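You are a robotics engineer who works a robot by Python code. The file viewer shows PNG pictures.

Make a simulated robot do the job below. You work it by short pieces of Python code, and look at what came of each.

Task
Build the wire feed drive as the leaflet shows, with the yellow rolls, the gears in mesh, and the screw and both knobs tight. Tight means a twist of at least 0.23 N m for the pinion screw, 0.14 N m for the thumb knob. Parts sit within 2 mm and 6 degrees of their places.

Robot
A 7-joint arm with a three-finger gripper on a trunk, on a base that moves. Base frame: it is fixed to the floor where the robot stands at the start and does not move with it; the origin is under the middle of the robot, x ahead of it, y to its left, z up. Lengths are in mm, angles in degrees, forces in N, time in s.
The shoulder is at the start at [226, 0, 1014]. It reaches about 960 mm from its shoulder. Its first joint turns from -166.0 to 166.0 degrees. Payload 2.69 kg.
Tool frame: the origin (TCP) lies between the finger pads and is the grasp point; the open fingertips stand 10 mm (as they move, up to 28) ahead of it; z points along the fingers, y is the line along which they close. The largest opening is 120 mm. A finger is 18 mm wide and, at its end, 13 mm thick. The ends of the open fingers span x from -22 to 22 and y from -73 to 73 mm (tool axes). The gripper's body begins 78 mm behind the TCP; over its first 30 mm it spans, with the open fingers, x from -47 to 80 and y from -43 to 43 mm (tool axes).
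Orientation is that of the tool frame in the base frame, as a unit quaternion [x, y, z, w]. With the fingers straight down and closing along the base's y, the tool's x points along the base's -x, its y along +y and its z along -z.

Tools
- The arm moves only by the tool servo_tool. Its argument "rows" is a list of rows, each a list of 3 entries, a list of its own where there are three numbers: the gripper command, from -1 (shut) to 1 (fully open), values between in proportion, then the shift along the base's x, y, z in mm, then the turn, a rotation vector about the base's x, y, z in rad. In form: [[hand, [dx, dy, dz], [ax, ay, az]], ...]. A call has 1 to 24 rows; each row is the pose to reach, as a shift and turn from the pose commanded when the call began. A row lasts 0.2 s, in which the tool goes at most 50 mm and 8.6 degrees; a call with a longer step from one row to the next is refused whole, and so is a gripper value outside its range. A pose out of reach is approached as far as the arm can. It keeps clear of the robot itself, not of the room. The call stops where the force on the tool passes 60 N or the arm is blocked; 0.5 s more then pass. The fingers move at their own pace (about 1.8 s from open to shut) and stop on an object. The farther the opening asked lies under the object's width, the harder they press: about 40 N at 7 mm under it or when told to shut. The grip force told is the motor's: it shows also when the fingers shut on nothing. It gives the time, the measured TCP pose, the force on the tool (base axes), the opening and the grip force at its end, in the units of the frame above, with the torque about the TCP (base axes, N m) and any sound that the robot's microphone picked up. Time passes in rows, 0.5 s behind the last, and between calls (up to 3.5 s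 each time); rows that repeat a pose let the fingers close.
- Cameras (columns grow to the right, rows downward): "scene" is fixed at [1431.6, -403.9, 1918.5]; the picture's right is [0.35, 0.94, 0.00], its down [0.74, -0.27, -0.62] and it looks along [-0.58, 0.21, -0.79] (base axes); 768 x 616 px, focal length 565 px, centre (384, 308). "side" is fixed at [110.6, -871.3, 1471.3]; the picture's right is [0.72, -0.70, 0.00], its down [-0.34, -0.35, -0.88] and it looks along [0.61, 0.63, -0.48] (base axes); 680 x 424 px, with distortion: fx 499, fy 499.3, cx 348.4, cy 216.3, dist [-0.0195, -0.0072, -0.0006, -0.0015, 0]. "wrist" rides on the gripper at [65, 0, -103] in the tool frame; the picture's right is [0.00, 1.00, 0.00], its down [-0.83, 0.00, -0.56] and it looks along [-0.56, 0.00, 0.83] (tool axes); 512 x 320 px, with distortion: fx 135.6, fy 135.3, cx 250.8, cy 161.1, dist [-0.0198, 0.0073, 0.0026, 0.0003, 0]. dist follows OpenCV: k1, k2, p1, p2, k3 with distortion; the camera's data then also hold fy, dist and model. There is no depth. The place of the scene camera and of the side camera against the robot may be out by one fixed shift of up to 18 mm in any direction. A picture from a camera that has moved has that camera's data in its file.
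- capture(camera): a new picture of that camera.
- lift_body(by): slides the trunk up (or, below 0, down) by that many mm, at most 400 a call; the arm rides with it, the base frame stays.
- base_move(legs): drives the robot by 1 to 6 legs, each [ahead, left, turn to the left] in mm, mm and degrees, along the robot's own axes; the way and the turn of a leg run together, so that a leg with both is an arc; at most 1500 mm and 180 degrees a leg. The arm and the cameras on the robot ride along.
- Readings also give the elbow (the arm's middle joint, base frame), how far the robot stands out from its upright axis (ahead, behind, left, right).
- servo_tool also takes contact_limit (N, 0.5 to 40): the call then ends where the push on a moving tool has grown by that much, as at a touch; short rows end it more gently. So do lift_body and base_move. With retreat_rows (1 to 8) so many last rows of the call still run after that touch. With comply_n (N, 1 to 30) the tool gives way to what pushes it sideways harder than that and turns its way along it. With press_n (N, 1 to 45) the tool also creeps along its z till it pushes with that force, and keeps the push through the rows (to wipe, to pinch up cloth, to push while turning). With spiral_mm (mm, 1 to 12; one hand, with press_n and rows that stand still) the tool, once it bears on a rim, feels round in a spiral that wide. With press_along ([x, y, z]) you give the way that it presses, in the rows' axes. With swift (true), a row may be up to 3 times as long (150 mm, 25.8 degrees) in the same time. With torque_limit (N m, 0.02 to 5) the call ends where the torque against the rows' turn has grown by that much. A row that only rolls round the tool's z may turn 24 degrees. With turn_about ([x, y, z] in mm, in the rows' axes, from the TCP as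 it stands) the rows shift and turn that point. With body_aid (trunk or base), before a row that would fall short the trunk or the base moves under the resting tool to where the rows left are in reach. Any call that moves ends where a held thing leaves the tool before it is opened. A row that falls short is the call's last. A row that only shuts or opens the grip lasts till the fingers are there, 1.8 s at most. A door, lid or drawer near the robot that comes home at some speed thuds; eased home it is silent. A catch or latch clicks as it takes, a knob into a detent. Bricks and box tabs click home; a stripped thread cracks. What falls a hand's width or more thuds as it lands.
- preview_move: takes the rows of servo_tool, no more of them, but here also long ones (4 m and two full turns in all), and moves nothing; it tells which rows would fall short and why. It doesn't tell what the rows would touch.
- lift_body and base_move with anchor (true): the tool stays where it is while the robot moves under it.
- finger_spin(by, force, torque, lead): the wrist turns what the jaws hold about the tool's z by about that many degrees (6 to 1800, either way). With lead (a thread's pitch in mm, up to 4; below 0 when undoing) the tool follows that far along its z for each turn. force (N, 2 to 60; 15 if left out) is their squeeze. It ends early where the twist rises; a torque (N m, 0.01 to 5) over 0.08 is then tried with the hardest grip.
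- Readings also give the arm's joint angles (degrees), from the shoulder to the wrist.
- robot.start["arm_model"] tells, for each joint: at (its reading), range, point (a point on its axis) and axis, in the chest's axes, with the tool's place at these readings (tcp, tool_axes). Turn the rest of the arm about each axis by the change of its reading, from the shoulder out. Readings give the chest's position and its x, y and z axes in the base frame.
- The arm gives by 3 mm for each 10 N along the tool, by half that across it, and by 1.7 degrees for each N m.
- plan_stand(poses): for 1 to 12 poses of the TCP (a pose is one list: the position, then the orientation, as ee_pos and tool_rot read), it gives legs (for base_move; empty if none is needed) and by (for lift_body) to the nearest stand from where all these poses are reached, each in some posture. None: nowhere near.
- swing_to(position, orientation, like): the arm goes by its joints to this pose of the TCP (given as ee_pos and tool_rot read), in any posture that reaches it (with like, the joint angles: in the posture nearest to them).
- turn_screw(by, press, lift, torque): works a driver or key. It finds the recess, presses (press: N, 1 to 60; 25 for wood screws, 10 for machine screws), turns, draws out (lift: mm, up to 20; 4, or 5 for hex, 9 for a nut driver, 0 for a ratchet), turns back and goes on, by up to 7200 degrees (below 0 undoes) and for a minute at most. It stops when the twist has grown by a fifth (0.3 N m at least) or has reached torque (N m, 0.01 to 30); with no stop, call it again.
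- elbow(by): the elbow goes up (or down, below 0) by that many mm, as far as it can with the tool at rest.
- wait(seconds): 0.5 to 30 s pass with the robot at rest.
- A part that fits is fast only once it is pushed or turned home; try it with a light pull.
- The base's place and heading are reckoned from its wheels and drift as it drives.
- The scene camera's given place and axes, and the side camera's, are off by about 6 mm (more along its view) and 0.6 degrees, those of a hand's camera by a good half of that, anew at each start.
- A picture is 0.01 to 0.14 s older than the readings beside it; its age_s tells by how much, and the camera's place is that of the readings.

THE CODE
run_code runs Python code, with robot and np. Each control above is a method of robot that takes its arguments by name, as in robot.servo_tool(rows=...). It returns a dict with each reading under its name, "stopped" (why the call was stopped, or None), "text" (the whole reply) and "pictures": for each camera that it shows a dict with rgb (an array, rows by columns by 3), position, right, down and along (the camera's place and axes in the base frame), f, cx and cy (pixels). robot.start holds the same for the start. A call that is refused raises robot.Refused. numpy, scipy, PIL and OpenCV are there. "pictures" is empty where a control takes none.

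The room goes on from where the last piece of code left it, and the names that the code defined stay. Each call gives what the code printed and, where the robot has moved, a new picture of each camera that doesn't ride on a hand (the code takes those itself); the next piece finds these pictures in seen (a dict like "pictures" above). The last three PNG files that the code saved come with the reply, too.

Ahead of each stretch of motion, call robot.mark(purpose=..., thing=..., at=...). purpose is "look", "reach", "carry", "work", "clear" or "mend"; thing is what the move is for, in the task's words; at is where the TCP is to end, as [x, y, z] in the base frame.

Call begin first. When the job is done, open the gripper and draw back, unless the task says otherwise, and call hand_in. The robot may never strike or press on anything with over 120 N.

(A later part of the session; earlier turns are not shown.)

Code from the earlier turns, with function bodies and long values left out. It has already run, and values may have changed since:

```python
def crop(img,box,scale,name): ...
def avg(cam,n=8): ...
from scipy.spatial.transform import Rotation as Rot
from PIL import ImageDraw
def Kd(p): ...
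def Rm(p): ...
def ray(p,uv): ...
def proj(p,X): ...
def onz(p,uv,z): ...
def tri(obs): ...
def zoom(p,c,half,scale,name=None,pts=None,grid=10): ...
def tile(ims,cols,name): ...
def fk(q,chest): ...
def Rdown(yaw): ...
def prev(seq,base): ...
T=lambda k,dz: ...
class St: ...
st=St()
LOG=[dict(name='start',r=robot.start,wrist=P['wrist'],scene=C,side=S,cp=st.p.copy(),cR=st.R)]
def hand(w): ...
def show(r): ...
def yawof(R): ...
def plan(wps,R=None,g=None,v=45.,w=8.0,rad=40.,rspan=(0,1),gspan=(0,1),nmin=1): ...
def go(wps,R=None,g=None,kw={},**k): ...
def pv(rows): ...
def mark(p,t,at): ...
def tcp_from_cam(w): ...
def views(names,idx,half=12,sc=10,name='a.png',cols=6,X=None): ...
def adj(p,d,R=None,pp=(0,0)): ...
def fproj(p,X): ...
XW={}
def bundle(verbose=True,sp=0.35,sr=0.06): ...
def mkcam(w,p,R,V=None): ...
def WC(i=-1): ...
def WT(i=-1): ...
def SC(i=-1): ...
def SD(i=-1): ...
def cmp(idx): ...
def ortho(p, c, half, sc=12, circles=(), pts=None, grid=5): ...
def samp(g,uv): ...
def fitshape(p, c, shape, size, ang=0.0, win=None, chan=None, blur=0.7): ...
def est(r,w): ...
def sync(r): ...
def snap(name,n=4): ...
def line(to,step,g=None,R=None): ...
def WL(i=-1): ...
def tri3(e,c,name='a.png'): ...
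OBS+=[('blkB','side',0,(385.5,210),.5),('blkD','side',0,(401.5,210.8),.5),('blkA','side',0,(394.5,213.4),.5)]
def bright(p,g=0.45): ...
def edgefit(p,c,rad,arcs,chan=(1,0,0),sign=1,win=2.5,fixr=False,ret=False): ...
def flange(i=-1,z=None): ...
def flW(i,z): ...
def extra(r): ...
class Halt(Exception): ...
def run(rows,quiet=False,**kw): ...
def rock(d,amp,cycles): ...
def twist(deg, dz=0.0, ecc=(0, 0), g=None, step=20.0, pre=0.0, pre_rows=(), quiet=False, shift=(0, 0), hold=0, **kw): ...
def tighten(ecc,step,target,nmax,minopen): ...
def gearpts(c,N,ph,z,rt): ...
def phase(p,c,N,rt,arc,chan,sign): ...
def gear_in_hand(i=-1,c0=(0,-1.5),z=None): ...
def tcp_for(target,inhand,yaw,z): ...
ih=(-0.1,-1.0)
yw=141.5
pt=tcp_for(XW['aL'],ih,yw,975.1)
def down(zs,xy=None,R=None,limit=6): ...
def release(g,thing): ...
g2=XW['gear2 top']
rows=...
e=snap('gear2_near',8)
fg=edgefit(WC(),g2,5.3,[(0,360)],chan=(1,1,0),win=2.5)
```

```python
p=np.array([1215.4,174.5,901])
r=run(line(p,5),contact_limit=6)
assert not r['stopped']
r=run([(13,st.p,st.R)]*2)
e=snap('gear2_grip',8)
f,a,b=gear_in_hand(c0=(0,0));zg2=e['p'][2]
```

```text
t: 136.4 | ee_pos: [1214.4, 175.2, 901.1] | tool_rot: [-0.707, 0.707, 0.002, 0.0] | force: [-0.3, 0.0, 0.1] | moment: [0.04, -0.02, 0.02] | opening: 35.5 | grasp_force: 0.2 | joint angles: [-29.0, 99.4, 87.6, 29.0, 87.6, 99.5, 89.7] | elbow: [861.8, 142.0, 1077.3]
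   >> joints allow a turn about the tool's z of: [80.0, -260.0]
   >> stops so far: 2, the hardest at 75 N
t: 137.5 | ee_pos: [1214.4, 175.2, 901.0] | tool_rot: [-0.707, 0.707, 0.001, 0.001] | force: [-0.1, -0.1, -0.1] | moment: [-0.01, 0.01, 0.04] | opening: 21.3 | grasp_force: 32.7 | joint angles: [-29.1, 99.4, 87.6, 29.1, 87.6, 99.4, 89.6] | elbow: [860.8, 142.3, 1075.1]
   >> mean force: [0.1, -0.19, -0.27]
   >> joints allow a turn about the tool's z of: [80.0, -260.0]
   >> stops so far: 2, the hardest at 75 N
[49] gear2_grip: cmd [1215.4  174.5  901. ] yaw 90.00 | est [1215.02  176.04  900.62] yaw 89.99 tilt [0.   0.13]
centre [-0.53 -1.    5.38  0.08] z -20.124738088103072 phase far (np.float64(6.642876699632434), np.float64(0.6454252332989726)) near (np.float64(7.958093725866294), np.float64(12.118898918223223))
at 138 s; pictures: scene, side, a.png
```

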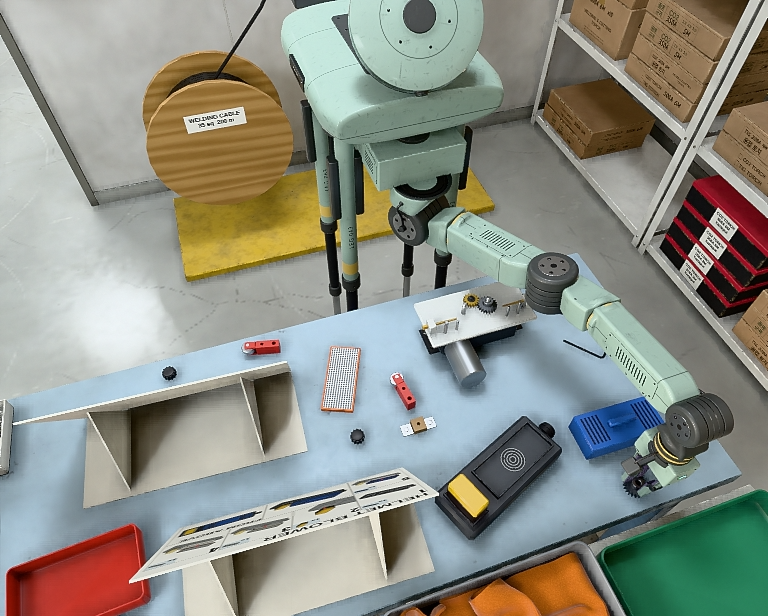

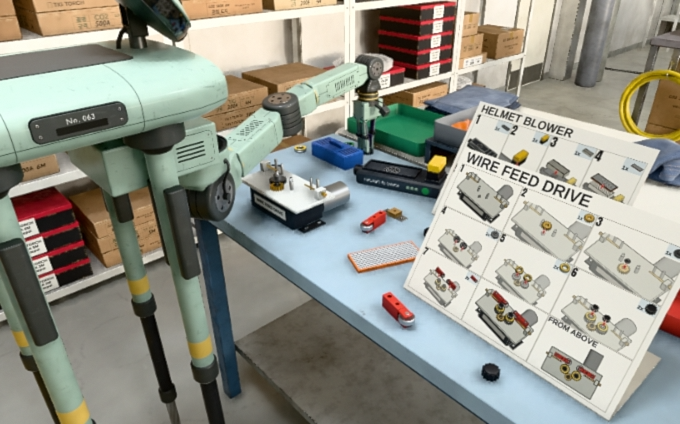

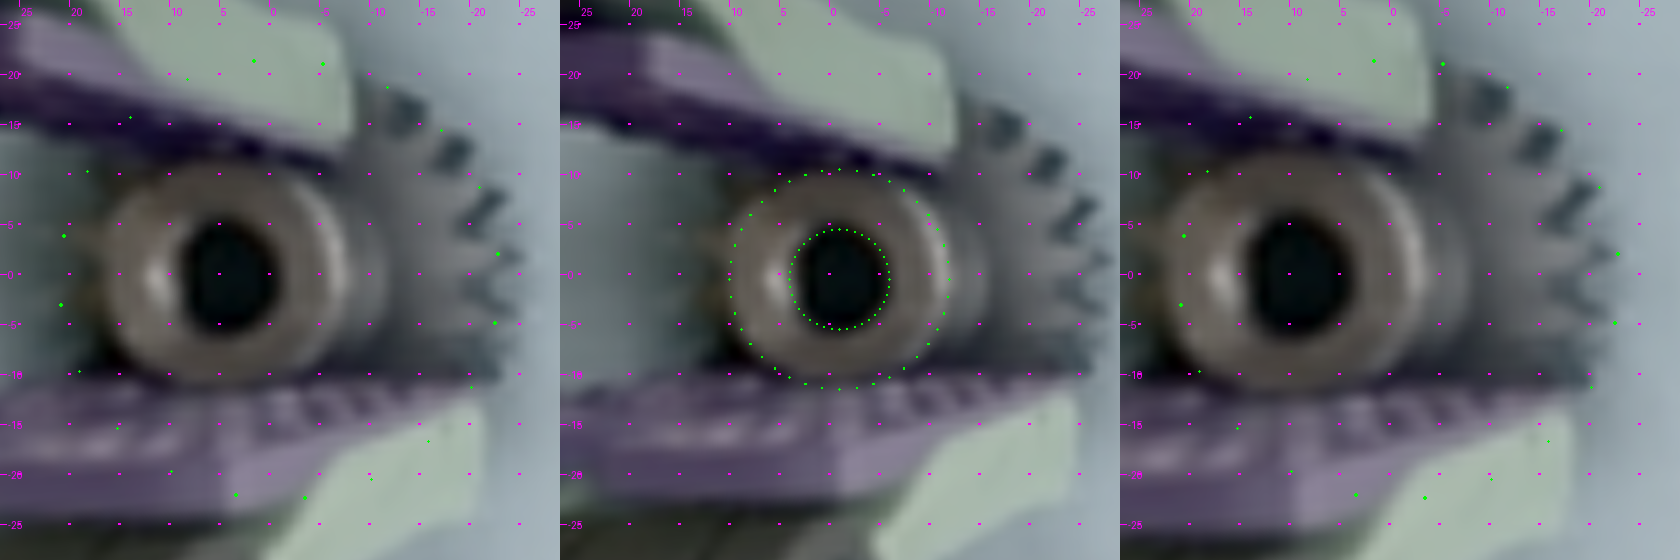

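```python
ih=(-0.5,-0.7);yw=34.6
pt=tcp_for(XW['aR'],ih,yw,975.3)
rows=plan([np.r_[st.p[:2]+[-10,-2],985],(880,40,1036),np.r_[pt[:2],1036],np.r_[pt[:2],1015]],R=yw,rad=35,v=42,rspan=(0.1,0.9));pv(rows)
mark('carry','gear',pt)
run(rows)
e=snap('gear2_over',8);print('target',pt)
f,a,b=gear_in_hand(z=-20.12,c0=(-.5,-1))
tri3(e,XW['aR'],'b.png')
```

```text
every row is in reach
t: 141.6 | ee_pos: [777.0, 8.4, 1014.3] | tool_rot: [-0.298, 0.954, 0.002, 0.002] | force: [1.0, 0.4, -1.0] | moment: [0.01, 0.01, -0.01] | opening: 21.3 | grasp_force: 32.8 | joint angles: [-76.4, 106.3, 48.6, 135.6, 48.0, 104.3, 74.6] | elbow: [636.7, 323.8, 1138.0]
   >> joints allow a turn about the tool's z of: [100.0, -20.0]
   >> stops so far: 2, the hardest at 75 N
[50] gear2_over: cmd [ 776.16   10.33 1015.  ] yaw 34.60 | est [ 776.45    8.85 1014.16] yaw 34.70 tilt [0.1  0.22]
target [776.16  10.33 975.3 ]
centre [ 0.25 -0.7   5.58  0.21] z -20.12 phase far (np.float64(7.703911249390956), np.float64(33.73182581914645)) near (np.float64(5.3275113403826815), np.float64(26.590572695616185))
at 142 s; pictures: scene, side, a.png, b.png
```

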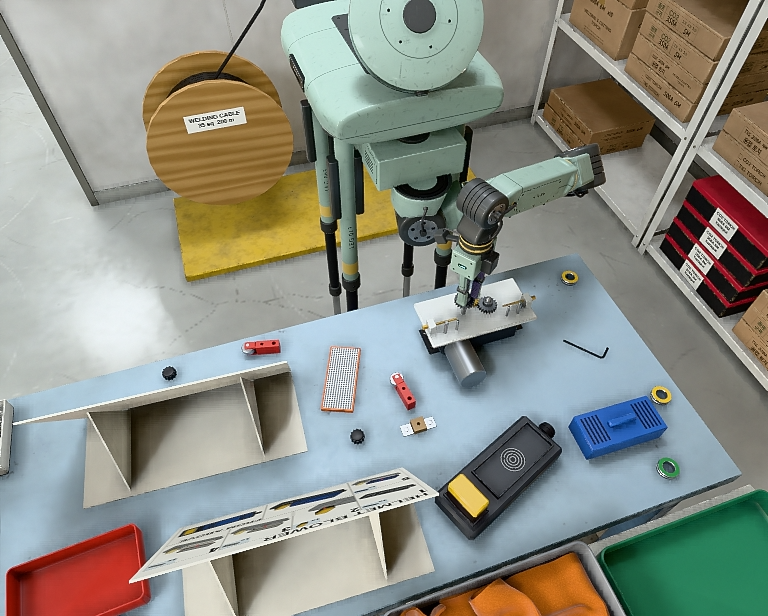

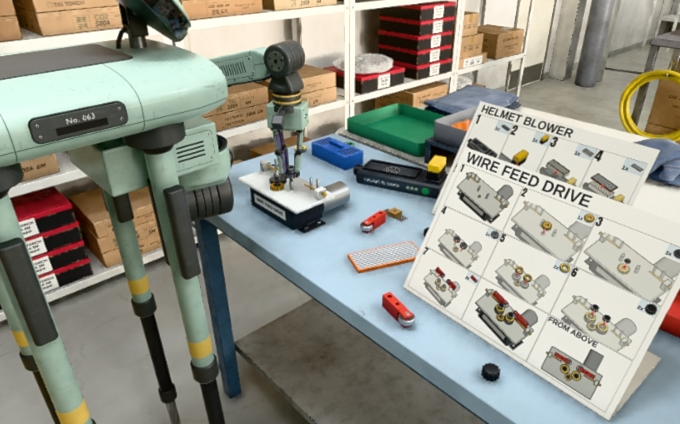

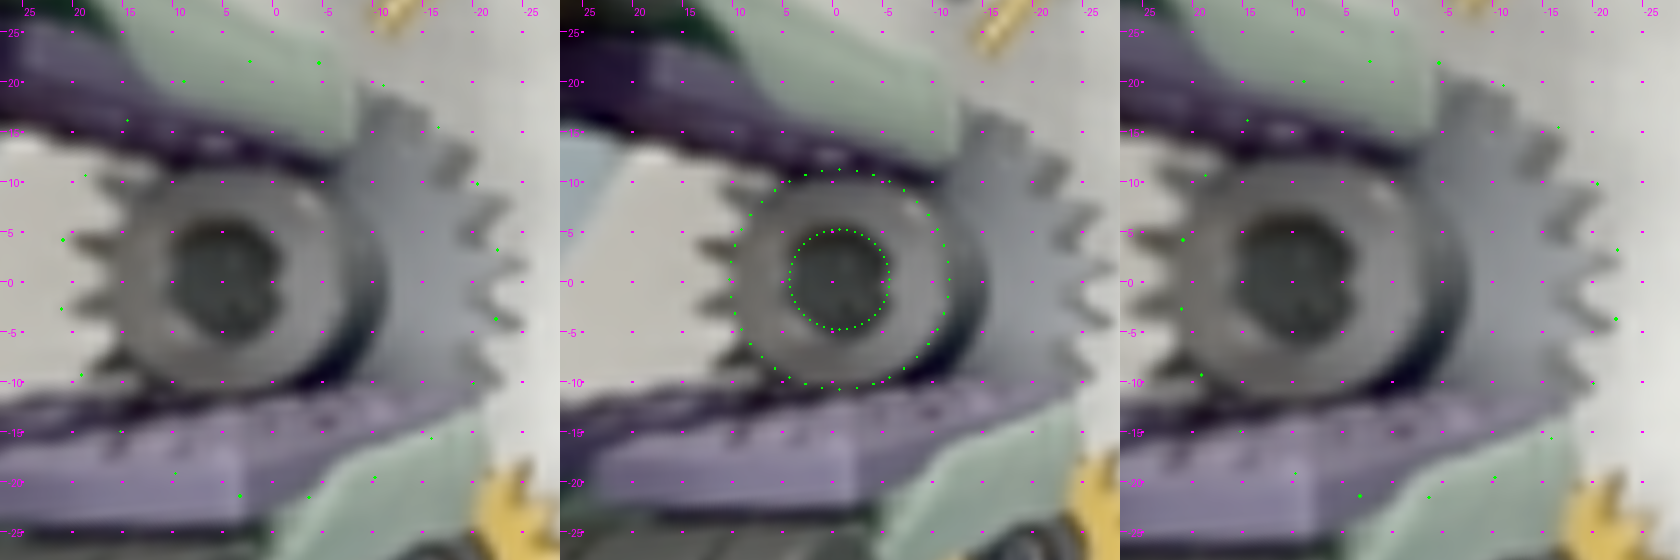

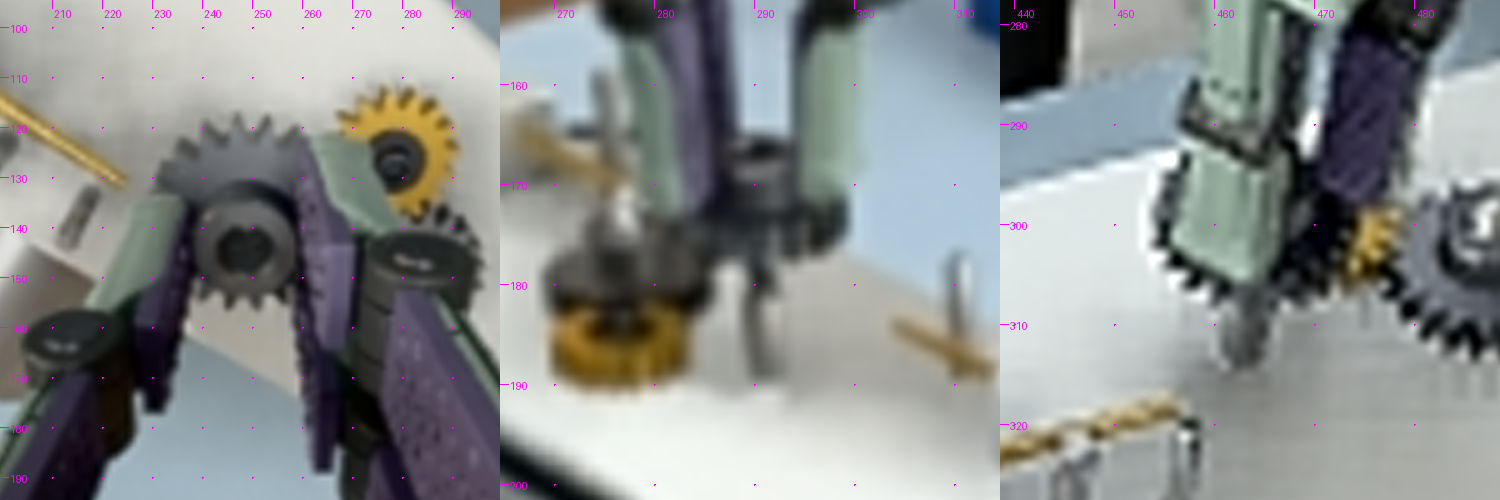

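```python
pt=tcp_for(XW['aR'],(-0.17,-0.8),36,975)+[0,0.6,0]
r=down([1011,1007,1003,999,995,991,988,986,984,981.5,979,977,975.5,974,972.5,971],xy=pt,R=Rdown(36))
e=snap('gear2_down',8)
tri3(e,XW['aR']-[0,0,20])
```

```text
t: 145.3 | ee_pos: [776.1, 10.1, 975.4] | tool_rot: [-0.309, 0.951, 0.001, 0.002] | force: [2.9, -1.4, 1.0] | moment: [-0.05, -0.08, 0.04] | opening: 21.3 | grasp_force: 32.1 | joint angles: [-77.4, 103.2, 53.1, 140.2, 52.9, 101.5, 73.0] | elbow: [635.1, 332.2, 1118.5]
   >> joints allow a turn about the tool's z of: [110.0, -40.0]
   >> stops so far: 2, the hardest at 75 N
   >> stopped in row 16: the force on the tool changed by as much as was asked; the commanded pose now lies on the row's line, as far along as the tool got
   STOPPED stopped in row 16: the force on the tool changed by as much as was asked; the commanded pose now lies on the row's line, as far along as the tool got
[51] gear2_down: cmd [776.05  11.28 975.17] yaw 36.00 | est [776.29  11.15 975.17] yaw 35.93 tilt [0.2  0.14]
at 145 s; pictures: scene, side, a.png
```

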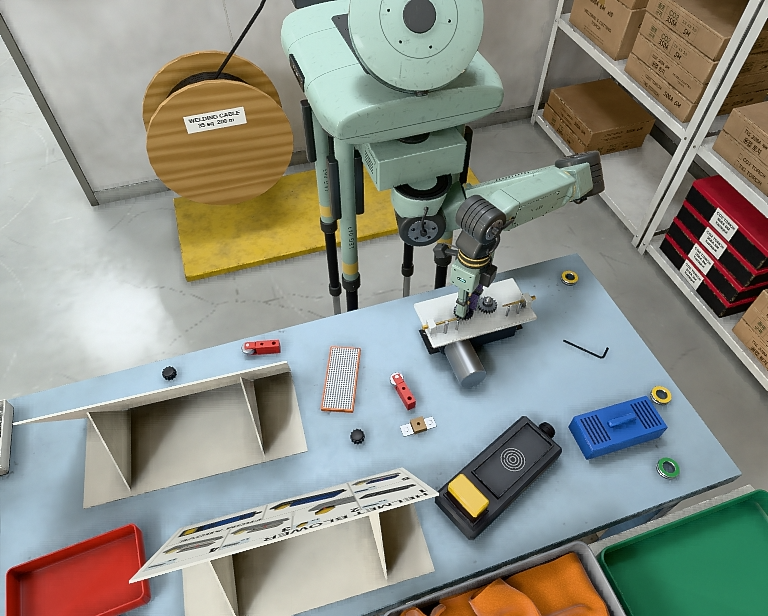

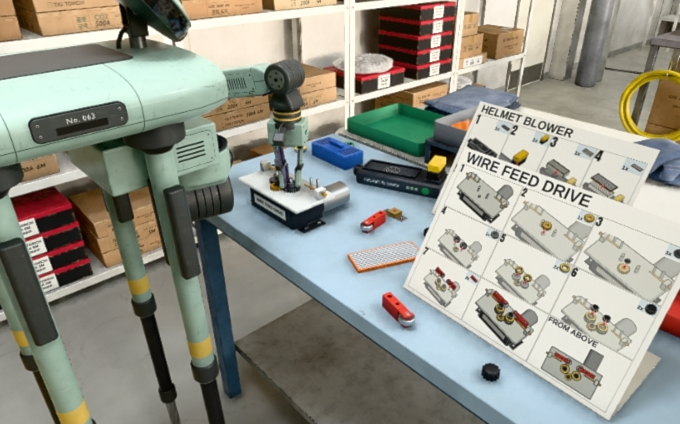

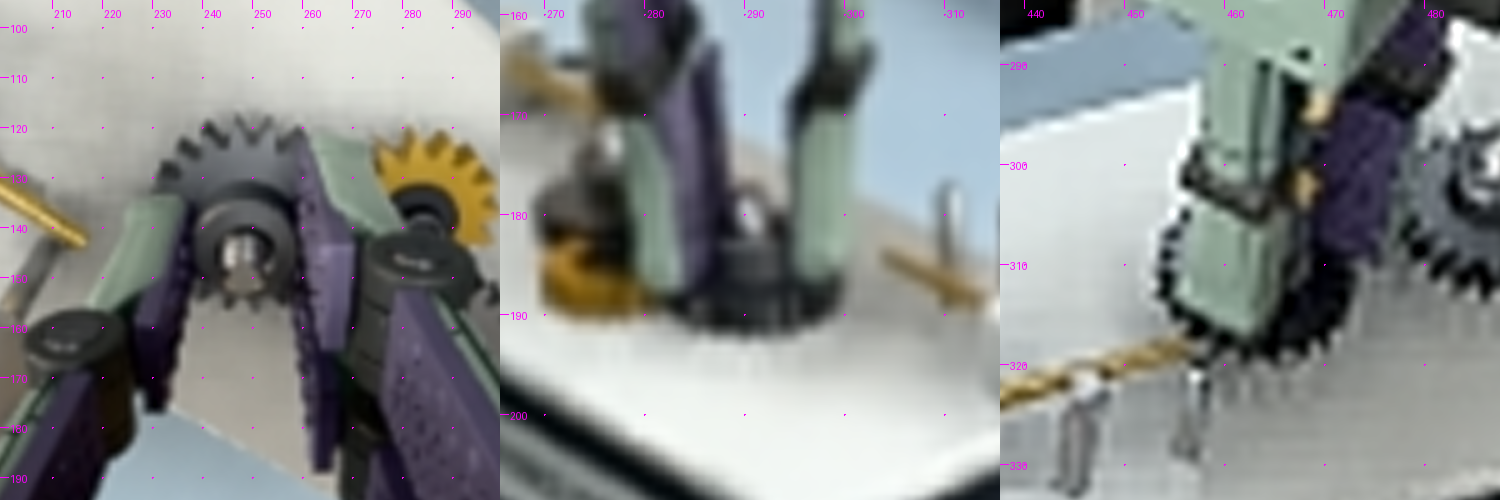

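```python
release(28,'gear')
r1=XW['roll1 top'];print(r1,XW['roll2 top'])
go([st.p+[0,0,36]])
e=snap('gears_done',8);iG=len(LOG)-1
rows=plan([(760,120,1022),(r1[0]+5,r1[1]-40,1015),(r1[0],r1[1],960),(r1[0],r1[1],910)],R=90,g=54,rad=35)
pv(rows)
mark('reach','yellow roll',[r1[0],r1[1],892])
run(rows)
e=snap('roll1_near',8)
fr=edgefit(WC(),r1,20,[(20,160)],chan=(1,0,-1),sign=-1,win=3.5);fi=edgefit(WC(),r1,11.5,[(0,360)],chan=(1,0,-1),sign=1,win=3.5);print(fr,fi)
tile([zoom(bright(e['wrist'],.8),(249,138),36,10),ortho(bright(WC(),.8),[fi[0],fi[1],r1[2]],30,12,circles=[11,20]),zoom(LOG[iG]['wrist'],(262,135),45,8),zoom(e['side'],(282,182),24,15)],2,'a.png')
```

```text
release [0.5, 0.2, 0.3] 27.6 0.1
[718.86 331.37 870.58] [1069.66  339.95  870.31]
t: 146.4 | ee_pos: [773.8, 11.5, 1012.4] | tool_rot: [-0.309, 0.951, 0.0, 0.003] | force: [0.5, 0.5, -0.4] | moment: [0.01, 0.0, 0.01] | opening: 27.6 | grasp_force: 0.1 | joint angles: [-78.0, 106.7, 48.4, 136.0, 47.8, 103.5, 74.5] | elbow: [626.8, 327.0, 1140.2]
   >> joints allow a turn about the tool's z of: [100.0, -20.0]
   >> stops so far: 2, the hardest at 75 N
[52] gears_done: cmd [ 776.05   11.28 1011.47] yaw 36.00 | est [ 774.27   11.88 1012.77] yaw 35.99 tilt [0.29 0.09]
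every row is in reach
t: 149.3 | ee_pos: [721.0, 330.0, 911.2] | tool_rot: [0.708, -0.706, 0.001, 0.001] | force: [0.2, -0.1, 0.1] | moment: [0.02, 0.02, -0.01] | opening: 53.7 | grasp_force: 0.2 | joint angles: [-118.9, 87.2, 66.0, 123.2, 78.7, 111.4, 84.1] | elbow: [390.2, 330.8, 1008.0]
   >> joints allow a turn about the tool's z of: [80.0, -10.0]
   >> stops so far: 2, the hardest at 75 N
[53] roll1_near: cmd [718.86 331.37 910.  ] yaw 90.00 | est [720.88 330.9  911.38] yaw 90.12 tilt [ 0.06 -0.1 ]
[718.8  330.52  19.5    0.01] [718.88 330.67  12.3    0.11]
at 149 s; pictures: scene, side, a.png
```

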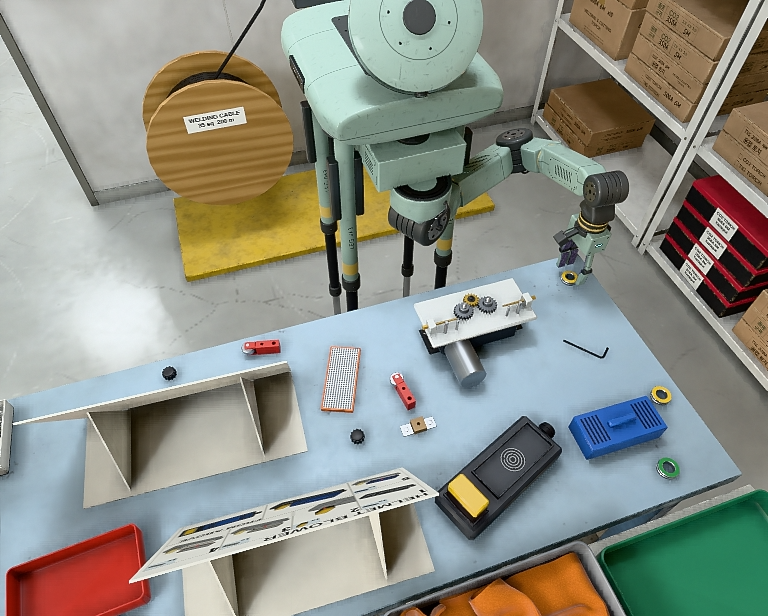

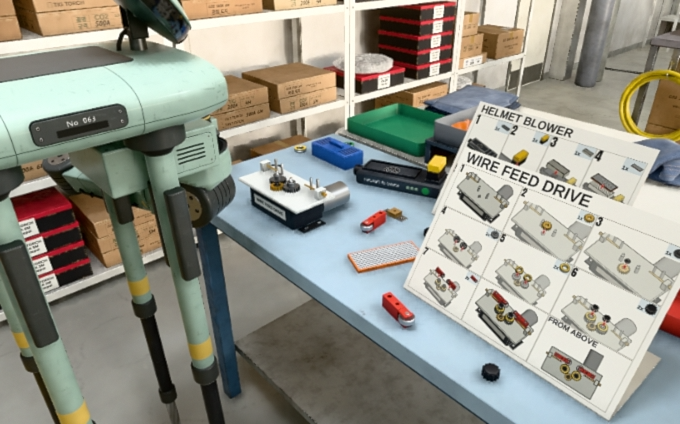

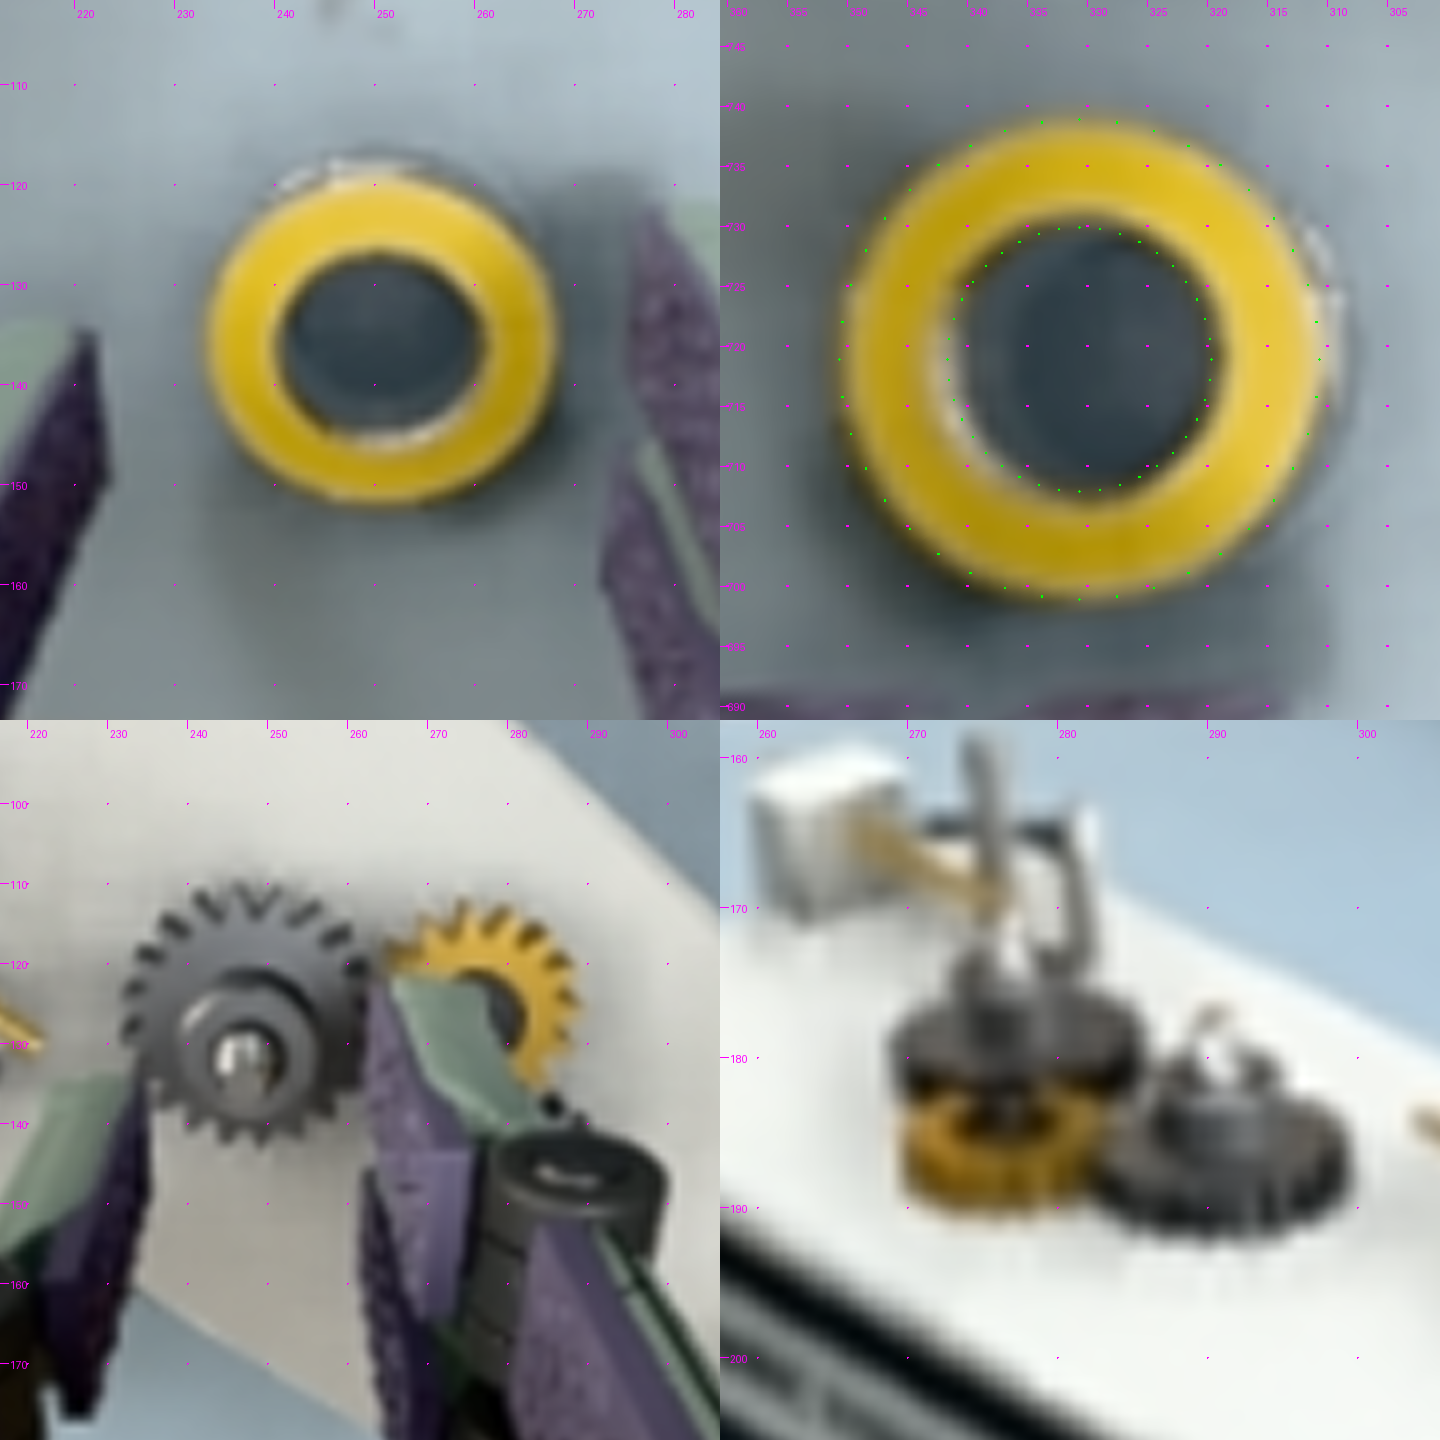

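```python
G={'pRb':tri([(WC(3),(184.6,63.5)),(SC(0),(446.5,321))])[0],'pRs':tri([(WC(3),(192.7,95)),(SC(0),(457.7,319.8))])[0],
   'pLb':tri([(WC(2),(201.8,120.6)),(WC(3),(211.3,195.5)),(SD(0),(274.7,158.7))])[0],'pLs':tri([(WC(2),(199.3,98.3)),(WC(3),(209.4,180.8)),(SD(0),(281.3,163.5))])[0]}
print(G)
tL=tri([(WC(2),(214.8,92.6)),(WC(3),(221.2,172.8)),(SC(0),(502,305.3))]);print(tL,XW['tubeR tip'])
ims=[]
for k in G:
  for i in ([3,8,10,35,50,51] if 'R' in k else [2,43,46,47,19,25]):
    uv=fproj(WC(i),G[k]-[0,0,12]);t=np.linspace(0,2*np.pi,12,endpoint=False);rr=4 if k[-1]=='b' else 3
    pts=np.r_[fproj(WC(i),G[k])[None],fproj(WC(i),np.c_[G[k][0]+rr*np.cos(t),G[k][1]+rr*np.sin(t),0*t+935])]
    im=zoom(LOG[i]['wrist'],uv,15,9,grid=5,pts=pts);ImageDraw.Draw(im).text((40,im.height-14),f'{i} {k} {fproj(WC(i),G[k])}',fill=(255,0,0));ims.append(im)
tile(ims,6,'a.png')
```

```text
{'pRb': array([810.01, -47.1 , 972.93]), 'pRs': array([811.05, -21.32, 966.71]), 'pLb': array([812.74, 121.39, 970.56]), 'pLs': array([813.48,  96.29, 964.43])}
(array([797.66,  91.72, 951.16]), [0.329585217972439, 0.46833884103356566, 0.29335143575252487]) [795.99 -15.56 951.51]
at 149 s; pictures: a.png
```

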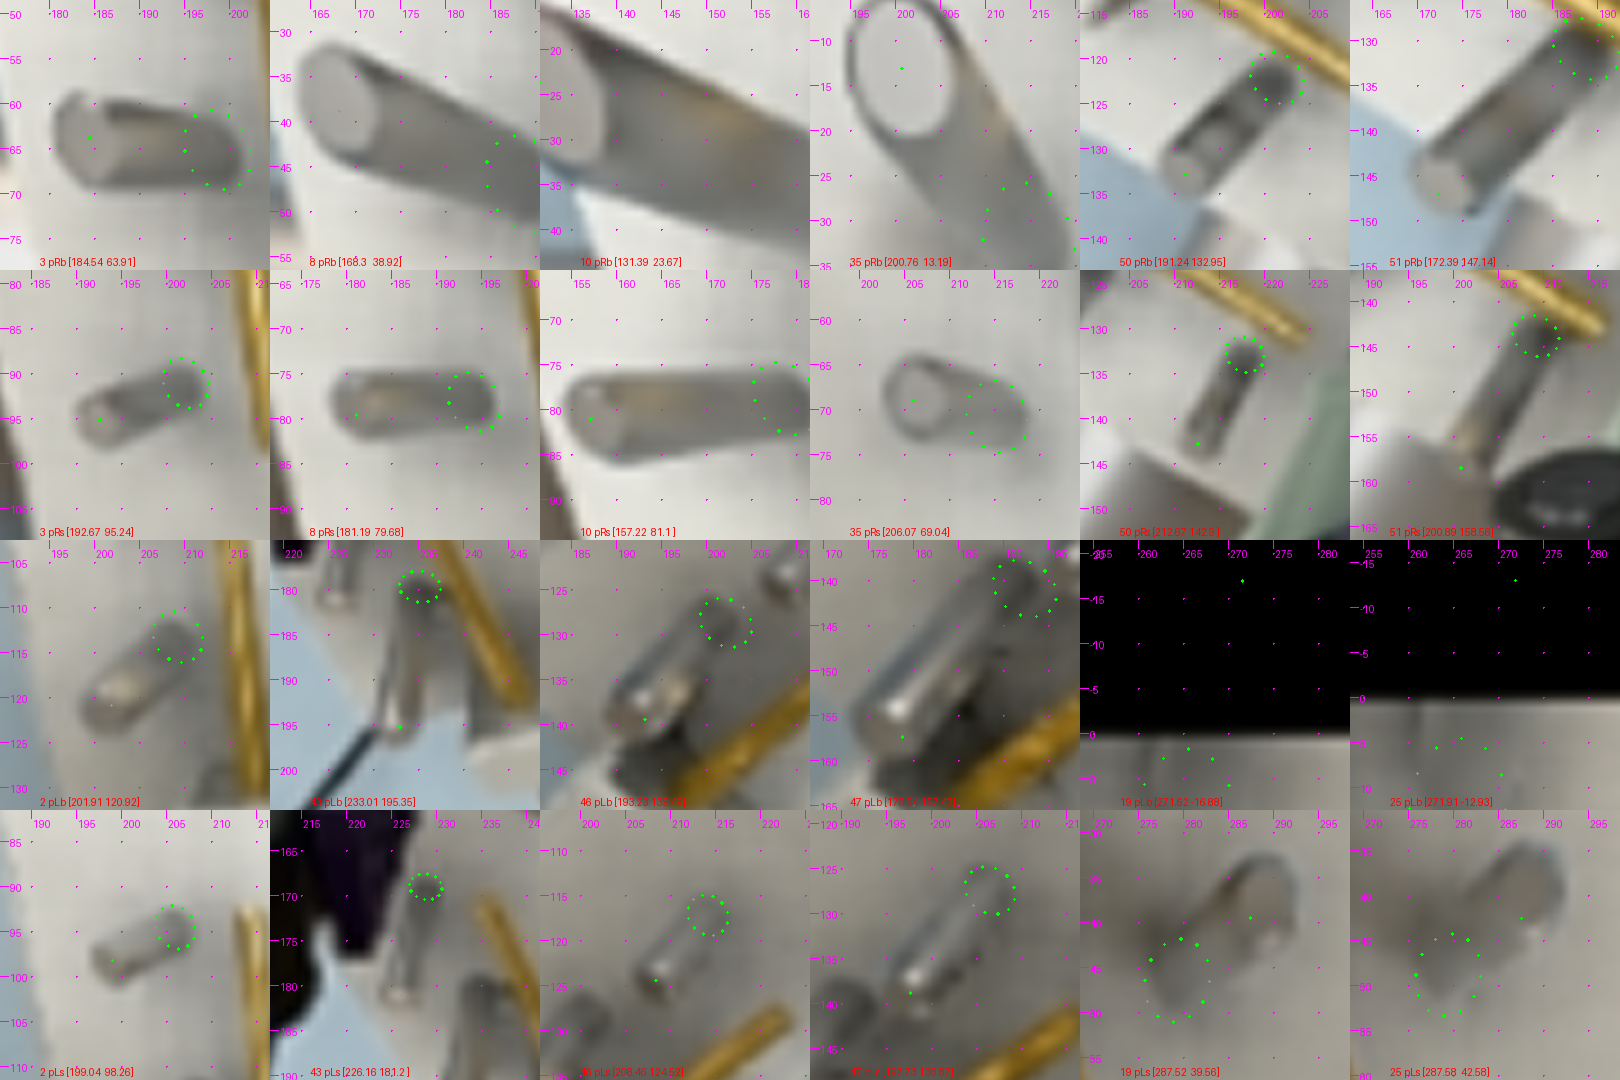

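```python
for k,L in {'pRb':[(3,(183.7,63.4)),(8,(168.3,37.5)),(35,(200.9,12.8)),(50,(191.3,133.2)),(51,(173.0,146.3))],
'pRs':[(3,(192.6,95.4)),(8,(181.4,78.7)),(10,(157.8,81.1)),(35,(206.3,68.6)),(50,(213.2,142.8)),(51,(202,157.6))],
'pLb':[(2,(200.7,121.7)),(43,(232.5,195.9)),(46,(191.8,139.6)),(47,(176.8,157.6))],
'pLs':[(2,(198.8,99.1)),(43,(226,181.6)),(46,(208,125)),(47,(197.5,139.5)),(19,(289,37)),(25,(288.7,40.5))]}.items():
    XW[k]=G[k]
    for i,uv in L: OBS.append((k,'wrist',i,uv,0.35))
OBS.append(('roll1 top','wrist',53,tuple(fproj(WC(53),np.r_[fi[:2],r1[2]])),0.15))
bundle(['wrist','aR','aL','shaft top','pRb','pRs','pLb','pLs','roll1 top','roll2 top'],sp=0.5,sr=0.08)
def clear(c,yaw,op,obst,th=13.5):
    R=Rdown(yaw).as_matrix()[:2,:2];out=[]
    for name,(x,y,rr) in obst:
        q=R.T@(np.array([x,y])-c[:2]);d=[]
        for x0,x1,y0,y1 in [(-22,22,op/2,op/2+th),(-9,9,-op/2-th,-op/2)]:
            d.append(np.hypot(max(x0-q[0],0,q[0]-x1),max(y0-q[1],0,q[1]-y1))-rr)
        out.append((round(min(d),1),name))
    return min(out)
base_ob=[(k,(XW[k][0],XW[k][1],4 if k[-1]=='b' else 3)) for k in G]+[('screw',(753.3,38.7,5))]+[('tubeL',(797.7+0.023*s,91.7+s,2)) for s in range(1,40,2)]+[('tubeR',(795.5-0.023*s,-15.6-s,2)) for s in range(1,40,2)]
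for k,o,ro in [('aL','aR',11),('aR','aL',20),('aR','aL',11),('aL','aR',20)]:
    print(k,ro,[(y,)+tuple(map(str,clear(XW[k],y,46,base_ob+[('other',(XW[o][0],XW[o][1],ro))]))) for y in range(0,190,10)])
p=np.array([718.2,331.0,890.6])
r=run(line(p,5),contact_limit=6)
assert not r['stopped']
r=run([(32,st.p,st.R)]*2)
e=snap('roll1_grip',8)
def roll_in_hand(z):
    w=WL();fi=edgefit(w,[0,0,z],12.3,[(0,360)],chan=(1,0,-1),sign=1,win=3);fo=edgefit(w,[fi[0],fi[1],z],19.5,[(30,150),(210,330)],chan=(1,0,-1),sign=-1,win=3);print(z,fi,fo)
    ortho(bright(w,.8),[fi[0],fi[1],z],28,10,circles=[11,20]).save('a.png');return (fi[:2]+fo[:2])/2
zr=870.2-e['p'][2];ih=roll_in_hand(zr)
```

```text
wrist [-1.92  2.01  0.17  0.34  0.   -0.36] +- [0.31 0.32 0.58 0.14 0.14 0.09]
('X', 'aL') [776.36  66.12 967.59] +- [0.19 0.21 0.54]
('X', 'aR') [775.29  10.55 967.31] +- [0.23 0.26 0.78]
('X', 'pLb') [814.11 122.31 971.17] +- [0.37 0.59 0.96]
('X', 'pLs') [813.86  96.79 965.13] +- [0.32 0.31 0.84]
('X', 'pRb') [810.3  -47.29 972.05] +- [0.57 0.37 1.17]
('X', 'pRs') [811.25 -21.21 965.45] +- [0.59 0.28 1.2 ]
('X', 'roll1 top') [718.93 330.76 870.98] +- [0.46 0.72 1.17]
('X', 'roll2 top') [1069.48  339.62  870.71] +- [0.69 0.93 1.27]
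('X', 'shaft top') [753.2   38.78 945.13] +- [0.21 0.25 0.47]
chi2 175.1609725598912 dof 220
  big ('aL', 'wrist', 35) [0.69 0.1 ]
  big ('pad', -1, -9, 1, 120.2, 'wrist', 3) [0.01 1.31]
  big ('pad', -1, -9, 1, 60.6, 'wrist', 3) [0.9  1.32]
aL 11 [(0, '-2.0', 'tubeL'), (10, '1.7', 'tubeL'), (20, '6.6', 'tubeL'), (30, '11.6', 'other'), (40, '17.1', 'other'), (50, '21.8', 'screw'), (60, '16.4', 'screw'), (70, '10.8', 'screw'), (80, '5.3', 'screw'), (90, '0.4', 'screw'), (100, '-4.0', 'screw'), (110, '-5.0', 'screw'), (120, '-5.0', 'screw'), (130, '-5.0', 'screw'), (140, '-5.0', 'screw'), (150, '-5.0', 'screw'), (160, '-5.0', 'screw'), (170, '-5.0', 'screw'), (180, '-3.9', 'screw')]
aR 20 [(0, '-5.0', 'screw'), (10, '-5.0', 'screw'), (20, '-5.0', 'screw'), (30, '-7.0', 'other'), (40, '-5.0', 'screw'), (50, '-5.0', 'screw'), (60, '-5.0', 'screw'), (70, '-5.0', 'screw'), (80, '-3.1', 'screw'), (90, '1.2', 'screw'), (100, '6.4', 'screw'), (110, '11.9', 'screw'), (120, '17.4', 'screw'), (130, '12.9', 'other'), (140, '6.8', 'other'), (150, '1.6', 'other'), (160, '-1.6', 'other'), (170, '-1.6', 'other'), (180, '-2.0', 'tubeR')]
aR 11 [(0, '-5.0', 'screw'), (10, '-5.0', 'screw'), (20, '-5.0', 'screw'), (30, '-5.0', 'screw'), (40, '-5.0', 'screw'), (50, '-5.0', 'screw'), (60, '-5.0', 'screw'), (70, '-5.0', 'screw'), (80, '-3.1', 'screw'), (90, '1.2', 'screw'), (100, '6.4', 'screw'), (110, '11.9', 'screw'), (120, '17.4', 'screw'), (130, '21.6', 'tubeR'), (140, '15.8', 'other'), (150, '10.5', 'tubeR'), (160, '5.3', 'tubeR'), (170, '0.6', 'tubeR'), (180, '-2.0', 'tubeR')]
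aL 20 [(0, '-2.0', 'tubeL'), (10, '-1.9', 'other'), (20, '-1.1', 'other'), (30, '2.6', 'other'), (40, '8.1', 'other'), (50, '14.3', 'other'), (60, '16.4', 'screw'), (70, '10.8', 'screw'), (80, '5.3', 'screw'), (90, '0.4', 'screw'), (100, '-4.0', 'screw'), (110, '-5.0', 'screw'), (120, '-5.0', 'screw'), (130, '-5.0', 'screw'), (140, '-5.4', 'other'), (150, '-6.9', 'other'), (160, '-5.0', 'screw'), (170, '-5.0', 'screw'), (180, '-3.9', 'screw')]
t: 150.5 | ee_pos: [717.7, 330.7, 892.3] | tool_rot: [0.708, -0.707, 0.001, 0.001] | force: [-0.1, 0.0, -0.8] | moment: [-0.02, -0.01, -0.02] | opening: 53.7 | grasp_force: 0.0 | joint angles: [-119.5, 83.6, 67.6, 124.8, 82.3, 112.0, 84.5] | elbow: [383.9, 325.6, 987.5]
   >> joints allow a turn about the tool's z of: [80.0, -10.0]
   >> stops so far: 2, the hardest at 75 N
t: 151.7 | ee_pos: [717.8, 330.7, 892.4] | tool_rot: [0.708, -0.707, 0.002, 0.0] | force: [0.9, 0.0, 0.0] | moment: [-0.02, -0.04, 0.0] | opening: 39.3 | grasp_force: 38.9 | joint angles: [-119.6, 83.6, 67.6, 124.9, 82.3, 112.0, 84.5] | elbow: [383.4, 328.1, 984.9]
   >> mean force: [0.18, -0.03, 0.28]
   >> joints allow a turn about the tool's z of: [80.0, -10.0]
   >> stops so far: 2, the hardest at 75 N
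[54] roll1_grip: cmd [718.2 331.  890.6] yaw 90.00 | est [717.69 331.91 892.  ] yaw 90.02 tilt [ 0.08 -0.06]
-21.801512713351144 [-0.23  0.12 12.39  0.1 ] [-0.35  0.17 19.62  0.1 ]
at 152 s; pictures: scene, side, a.png
```

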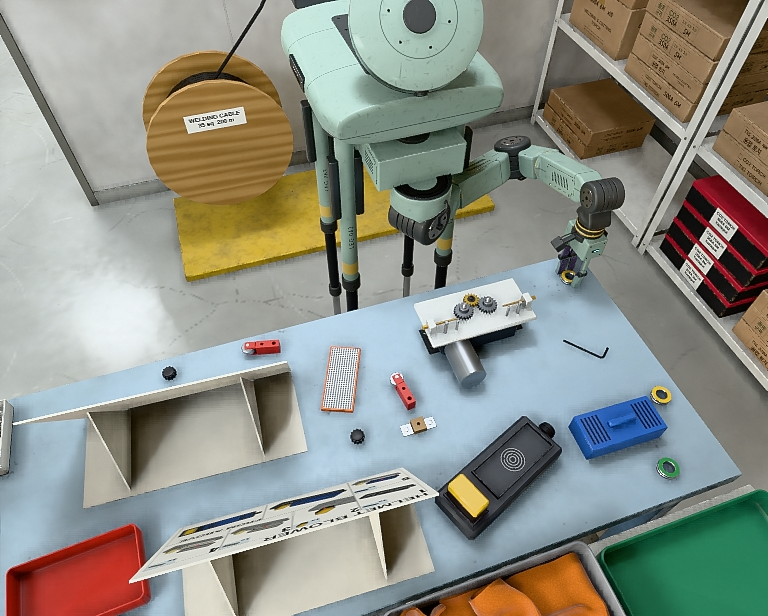

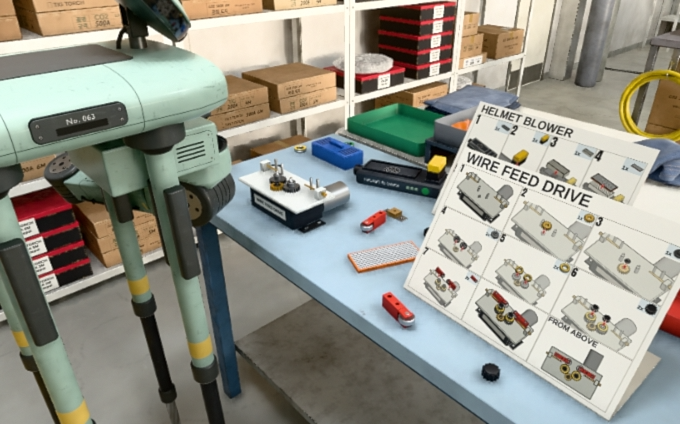

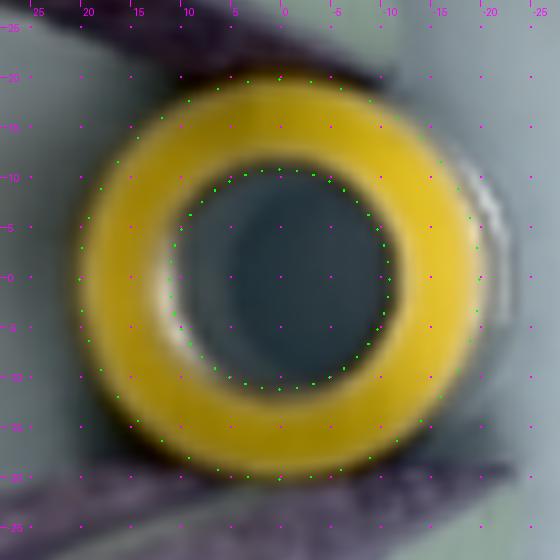

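```python
yw=66;pt=tcp_for(XW['aL'],ih,yw,976.8)
rows=plan([np.r_[st.p[:2]+[5,-10],985],(765,190,1025),np.r_[pt[:2],1025],np.r_[pt[:2],1000]],R=yw,rad=35,v=40,rspan=(0.1,0.9));pv(rows)
mark('carry','yellow roll',pt)
run(rows)
e=snap('roll1_over',8);print('target',pt);ih2=roll_in_hand(zr)
assert np.linalg.norm(ih2-ih)<0.7
corr=0.5*(pt[:2]-e['p'][:2])
r=down([996,992,989,987,985,982.5,980,978,976.5,975,973.5,972],xy=pt[:2]+corr)
e=snap('roll1_down',8)
tri3(e,XW['aL']-[0,0,15],'b.png')
```

```text
every row is in reach
t: 154.6 | ee_pos: [777.2, 64.8, 1000.9] | tool_rot: [-0.545, 0.839, 0.001, 0.002] | force: [-0.3, 0.0, -0.2] | moment: [0.01, -0.01, 0.0] | opening: 39.3 | grasp_force: 38.7 | joint angles: [-93.9, 111.5, 52.8, 136.1, 48.5, 97.3, 61.8] | elbow: [536.4, 327.9, 1169.3]
   >> joints allow a turn about the tool's z of: [120.0, 0.0]
   >> stops so far: 2, the hardest at 75 N
[55] roll1_over: cmd [ 776.57   65.87 1000.  ] yaw 66.00 | est [ 776.66   65.96 1001.41] yaw 66.05 tilt [0.1  0.15]
target [776.57  65.87 976.8 ]
-21.801512713351144 [-0.31  0.25 12.55  0.1 ] [-0.28 -0.01 19.31  0.09]
t: 157.5 | ee_pos: [776.7, 66.4, 977.2] | tool_rot: [-0.546, 0.838, 0.0, 0.001] | force: [0.0, -0.4, -0.1] | moment: [-0.02, 0.0, 0.02] | opening: 39.3 | grasp_force: 38.8 | joint angles: [-94.0, 109.8, 55.9, 138.8, 51.6, 95.3, 61.1] | elbow: [538.9, 333.2, 1156.2]
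   >> joints allow a turn about the tool's z of: [120.0, -10.0]
   >> stops so far: 2, the hardest at 75 N
   >> stopped in row 12: the force on the tool changed by as much as was asked; the commanded pose now lies on the row's line, as far along as the tool got
   STOPPED stopped in row 12: the force on the tool changed by as much as was asked; the commanded pose now lies on the row's line, as far along as the tool got
[56] roll1_down: cmd [776.53  65.83 976.87] yaw 66.00 | est [776.88  67.   976.87] yaw 66.18 tilt [0.13 0.06]
at 157 s; pictures: scene, side, a.png, b.png
```

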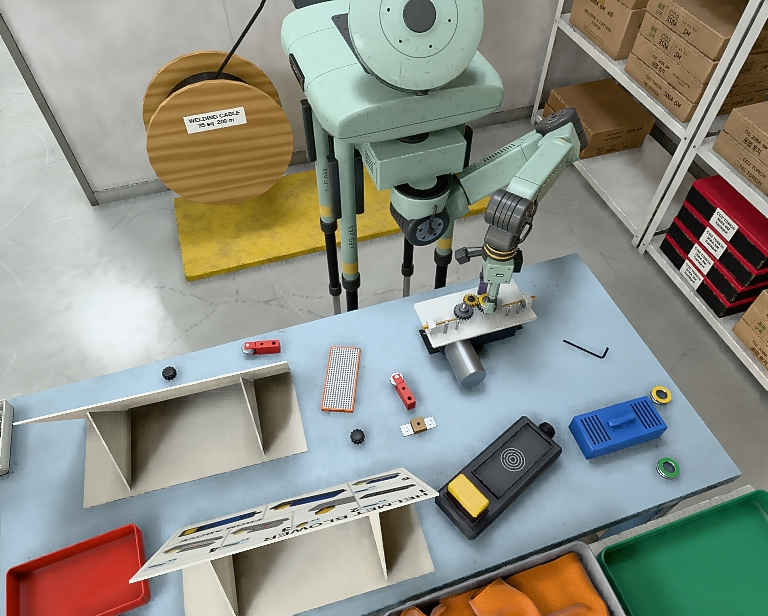

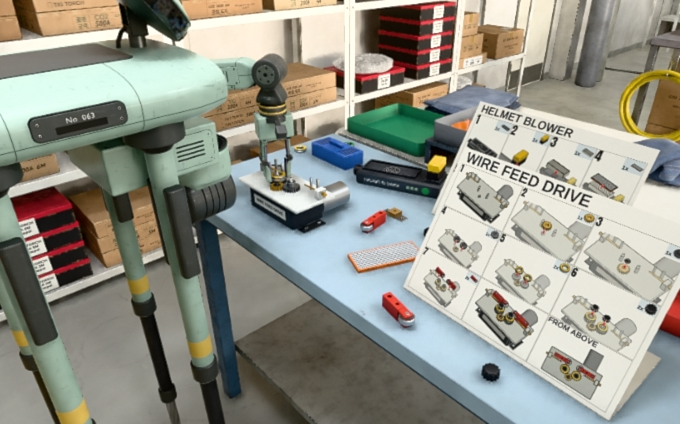

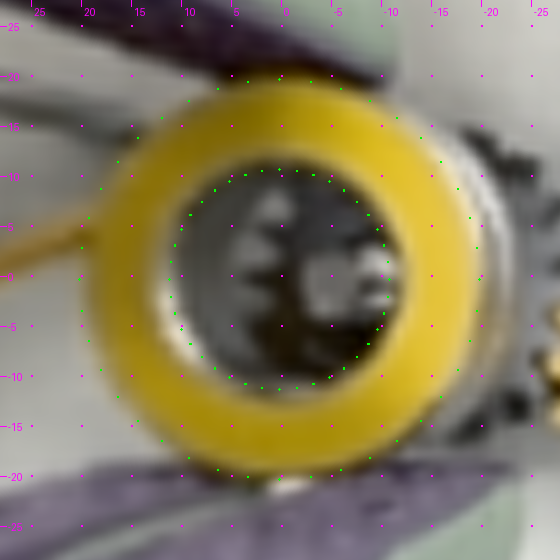

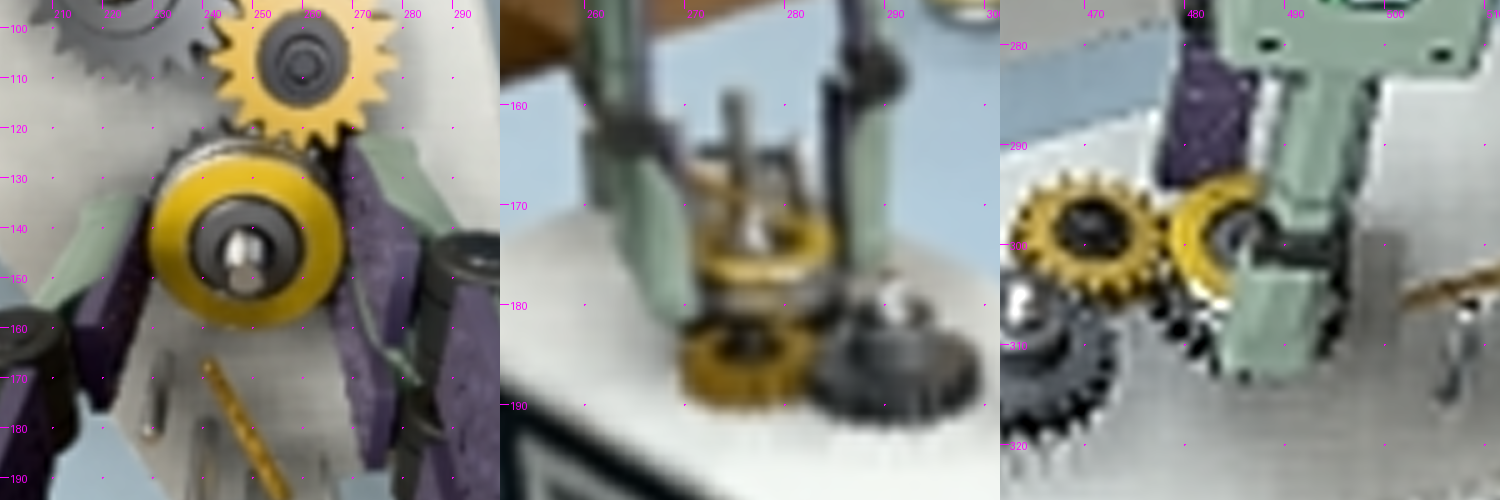

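```python
release(47,'yellow roll')
r2=XW['roll2 top']
rows=plan([st.p+[0,0,50],(r2[0]-25,r2[1]-15,1000),(r2[0],r2[1],950),(r2[0],r2[1],910)],R=95,g=54,gspan=(0.25,1),rspan=(0.12,0.9),rad=25)
pv(rows)
mark('reach','yellow roll',[r2[0],r2[1],891])
run(rows)
e=snap('roll2_near',8)
fi=edgefit(WC(),[r2[0],r2[1],870.3],12.3,[(0,360)],chan=(1,0,-1),sign=1,win=3.5);print(fi)
tile([zoom(bright(e['wrist'],.8),(249,118),60,6),ortho(bright(WC(),.8),[fi[0],fi[1],870.3],30,12,circles=[11,20])],2,'a.png')
```

```text
release [-0.4, 0.6, 0.4] 47.2 0.1
every row is in reach
t: 161.4 | ee_pos: [1068.2, 339.8, 910.9] | tool_rot: [0.737, -0.676, -0.001, 0.001] | force: [-0.5, 0.3, -0.5] | moment: [0.02, -0.01, -0.01] | opening: 53.8 | grasp_force: 0.1 | joint angles: [-65.0, 102.6, 88.2, 64.0, 79.4, 97.3, 85.3] | elbow: [711.8, 300.8, 1098.9]
   >> joints allow a turn about the tool's z of: [80.0, -260.0]
   >> stops so far: 2, the hardest at 75 N
[57] roll2_near: cmd [1069.48  339.62  910.  ] yaw 95.00 | est [1068.41  340.51  911.64] yaw 94.93 tilt [-0.18 -0.01]
[1069.23  340.35   12.24    0.11]
at 161 s; pictures: scene, side, a.png
```

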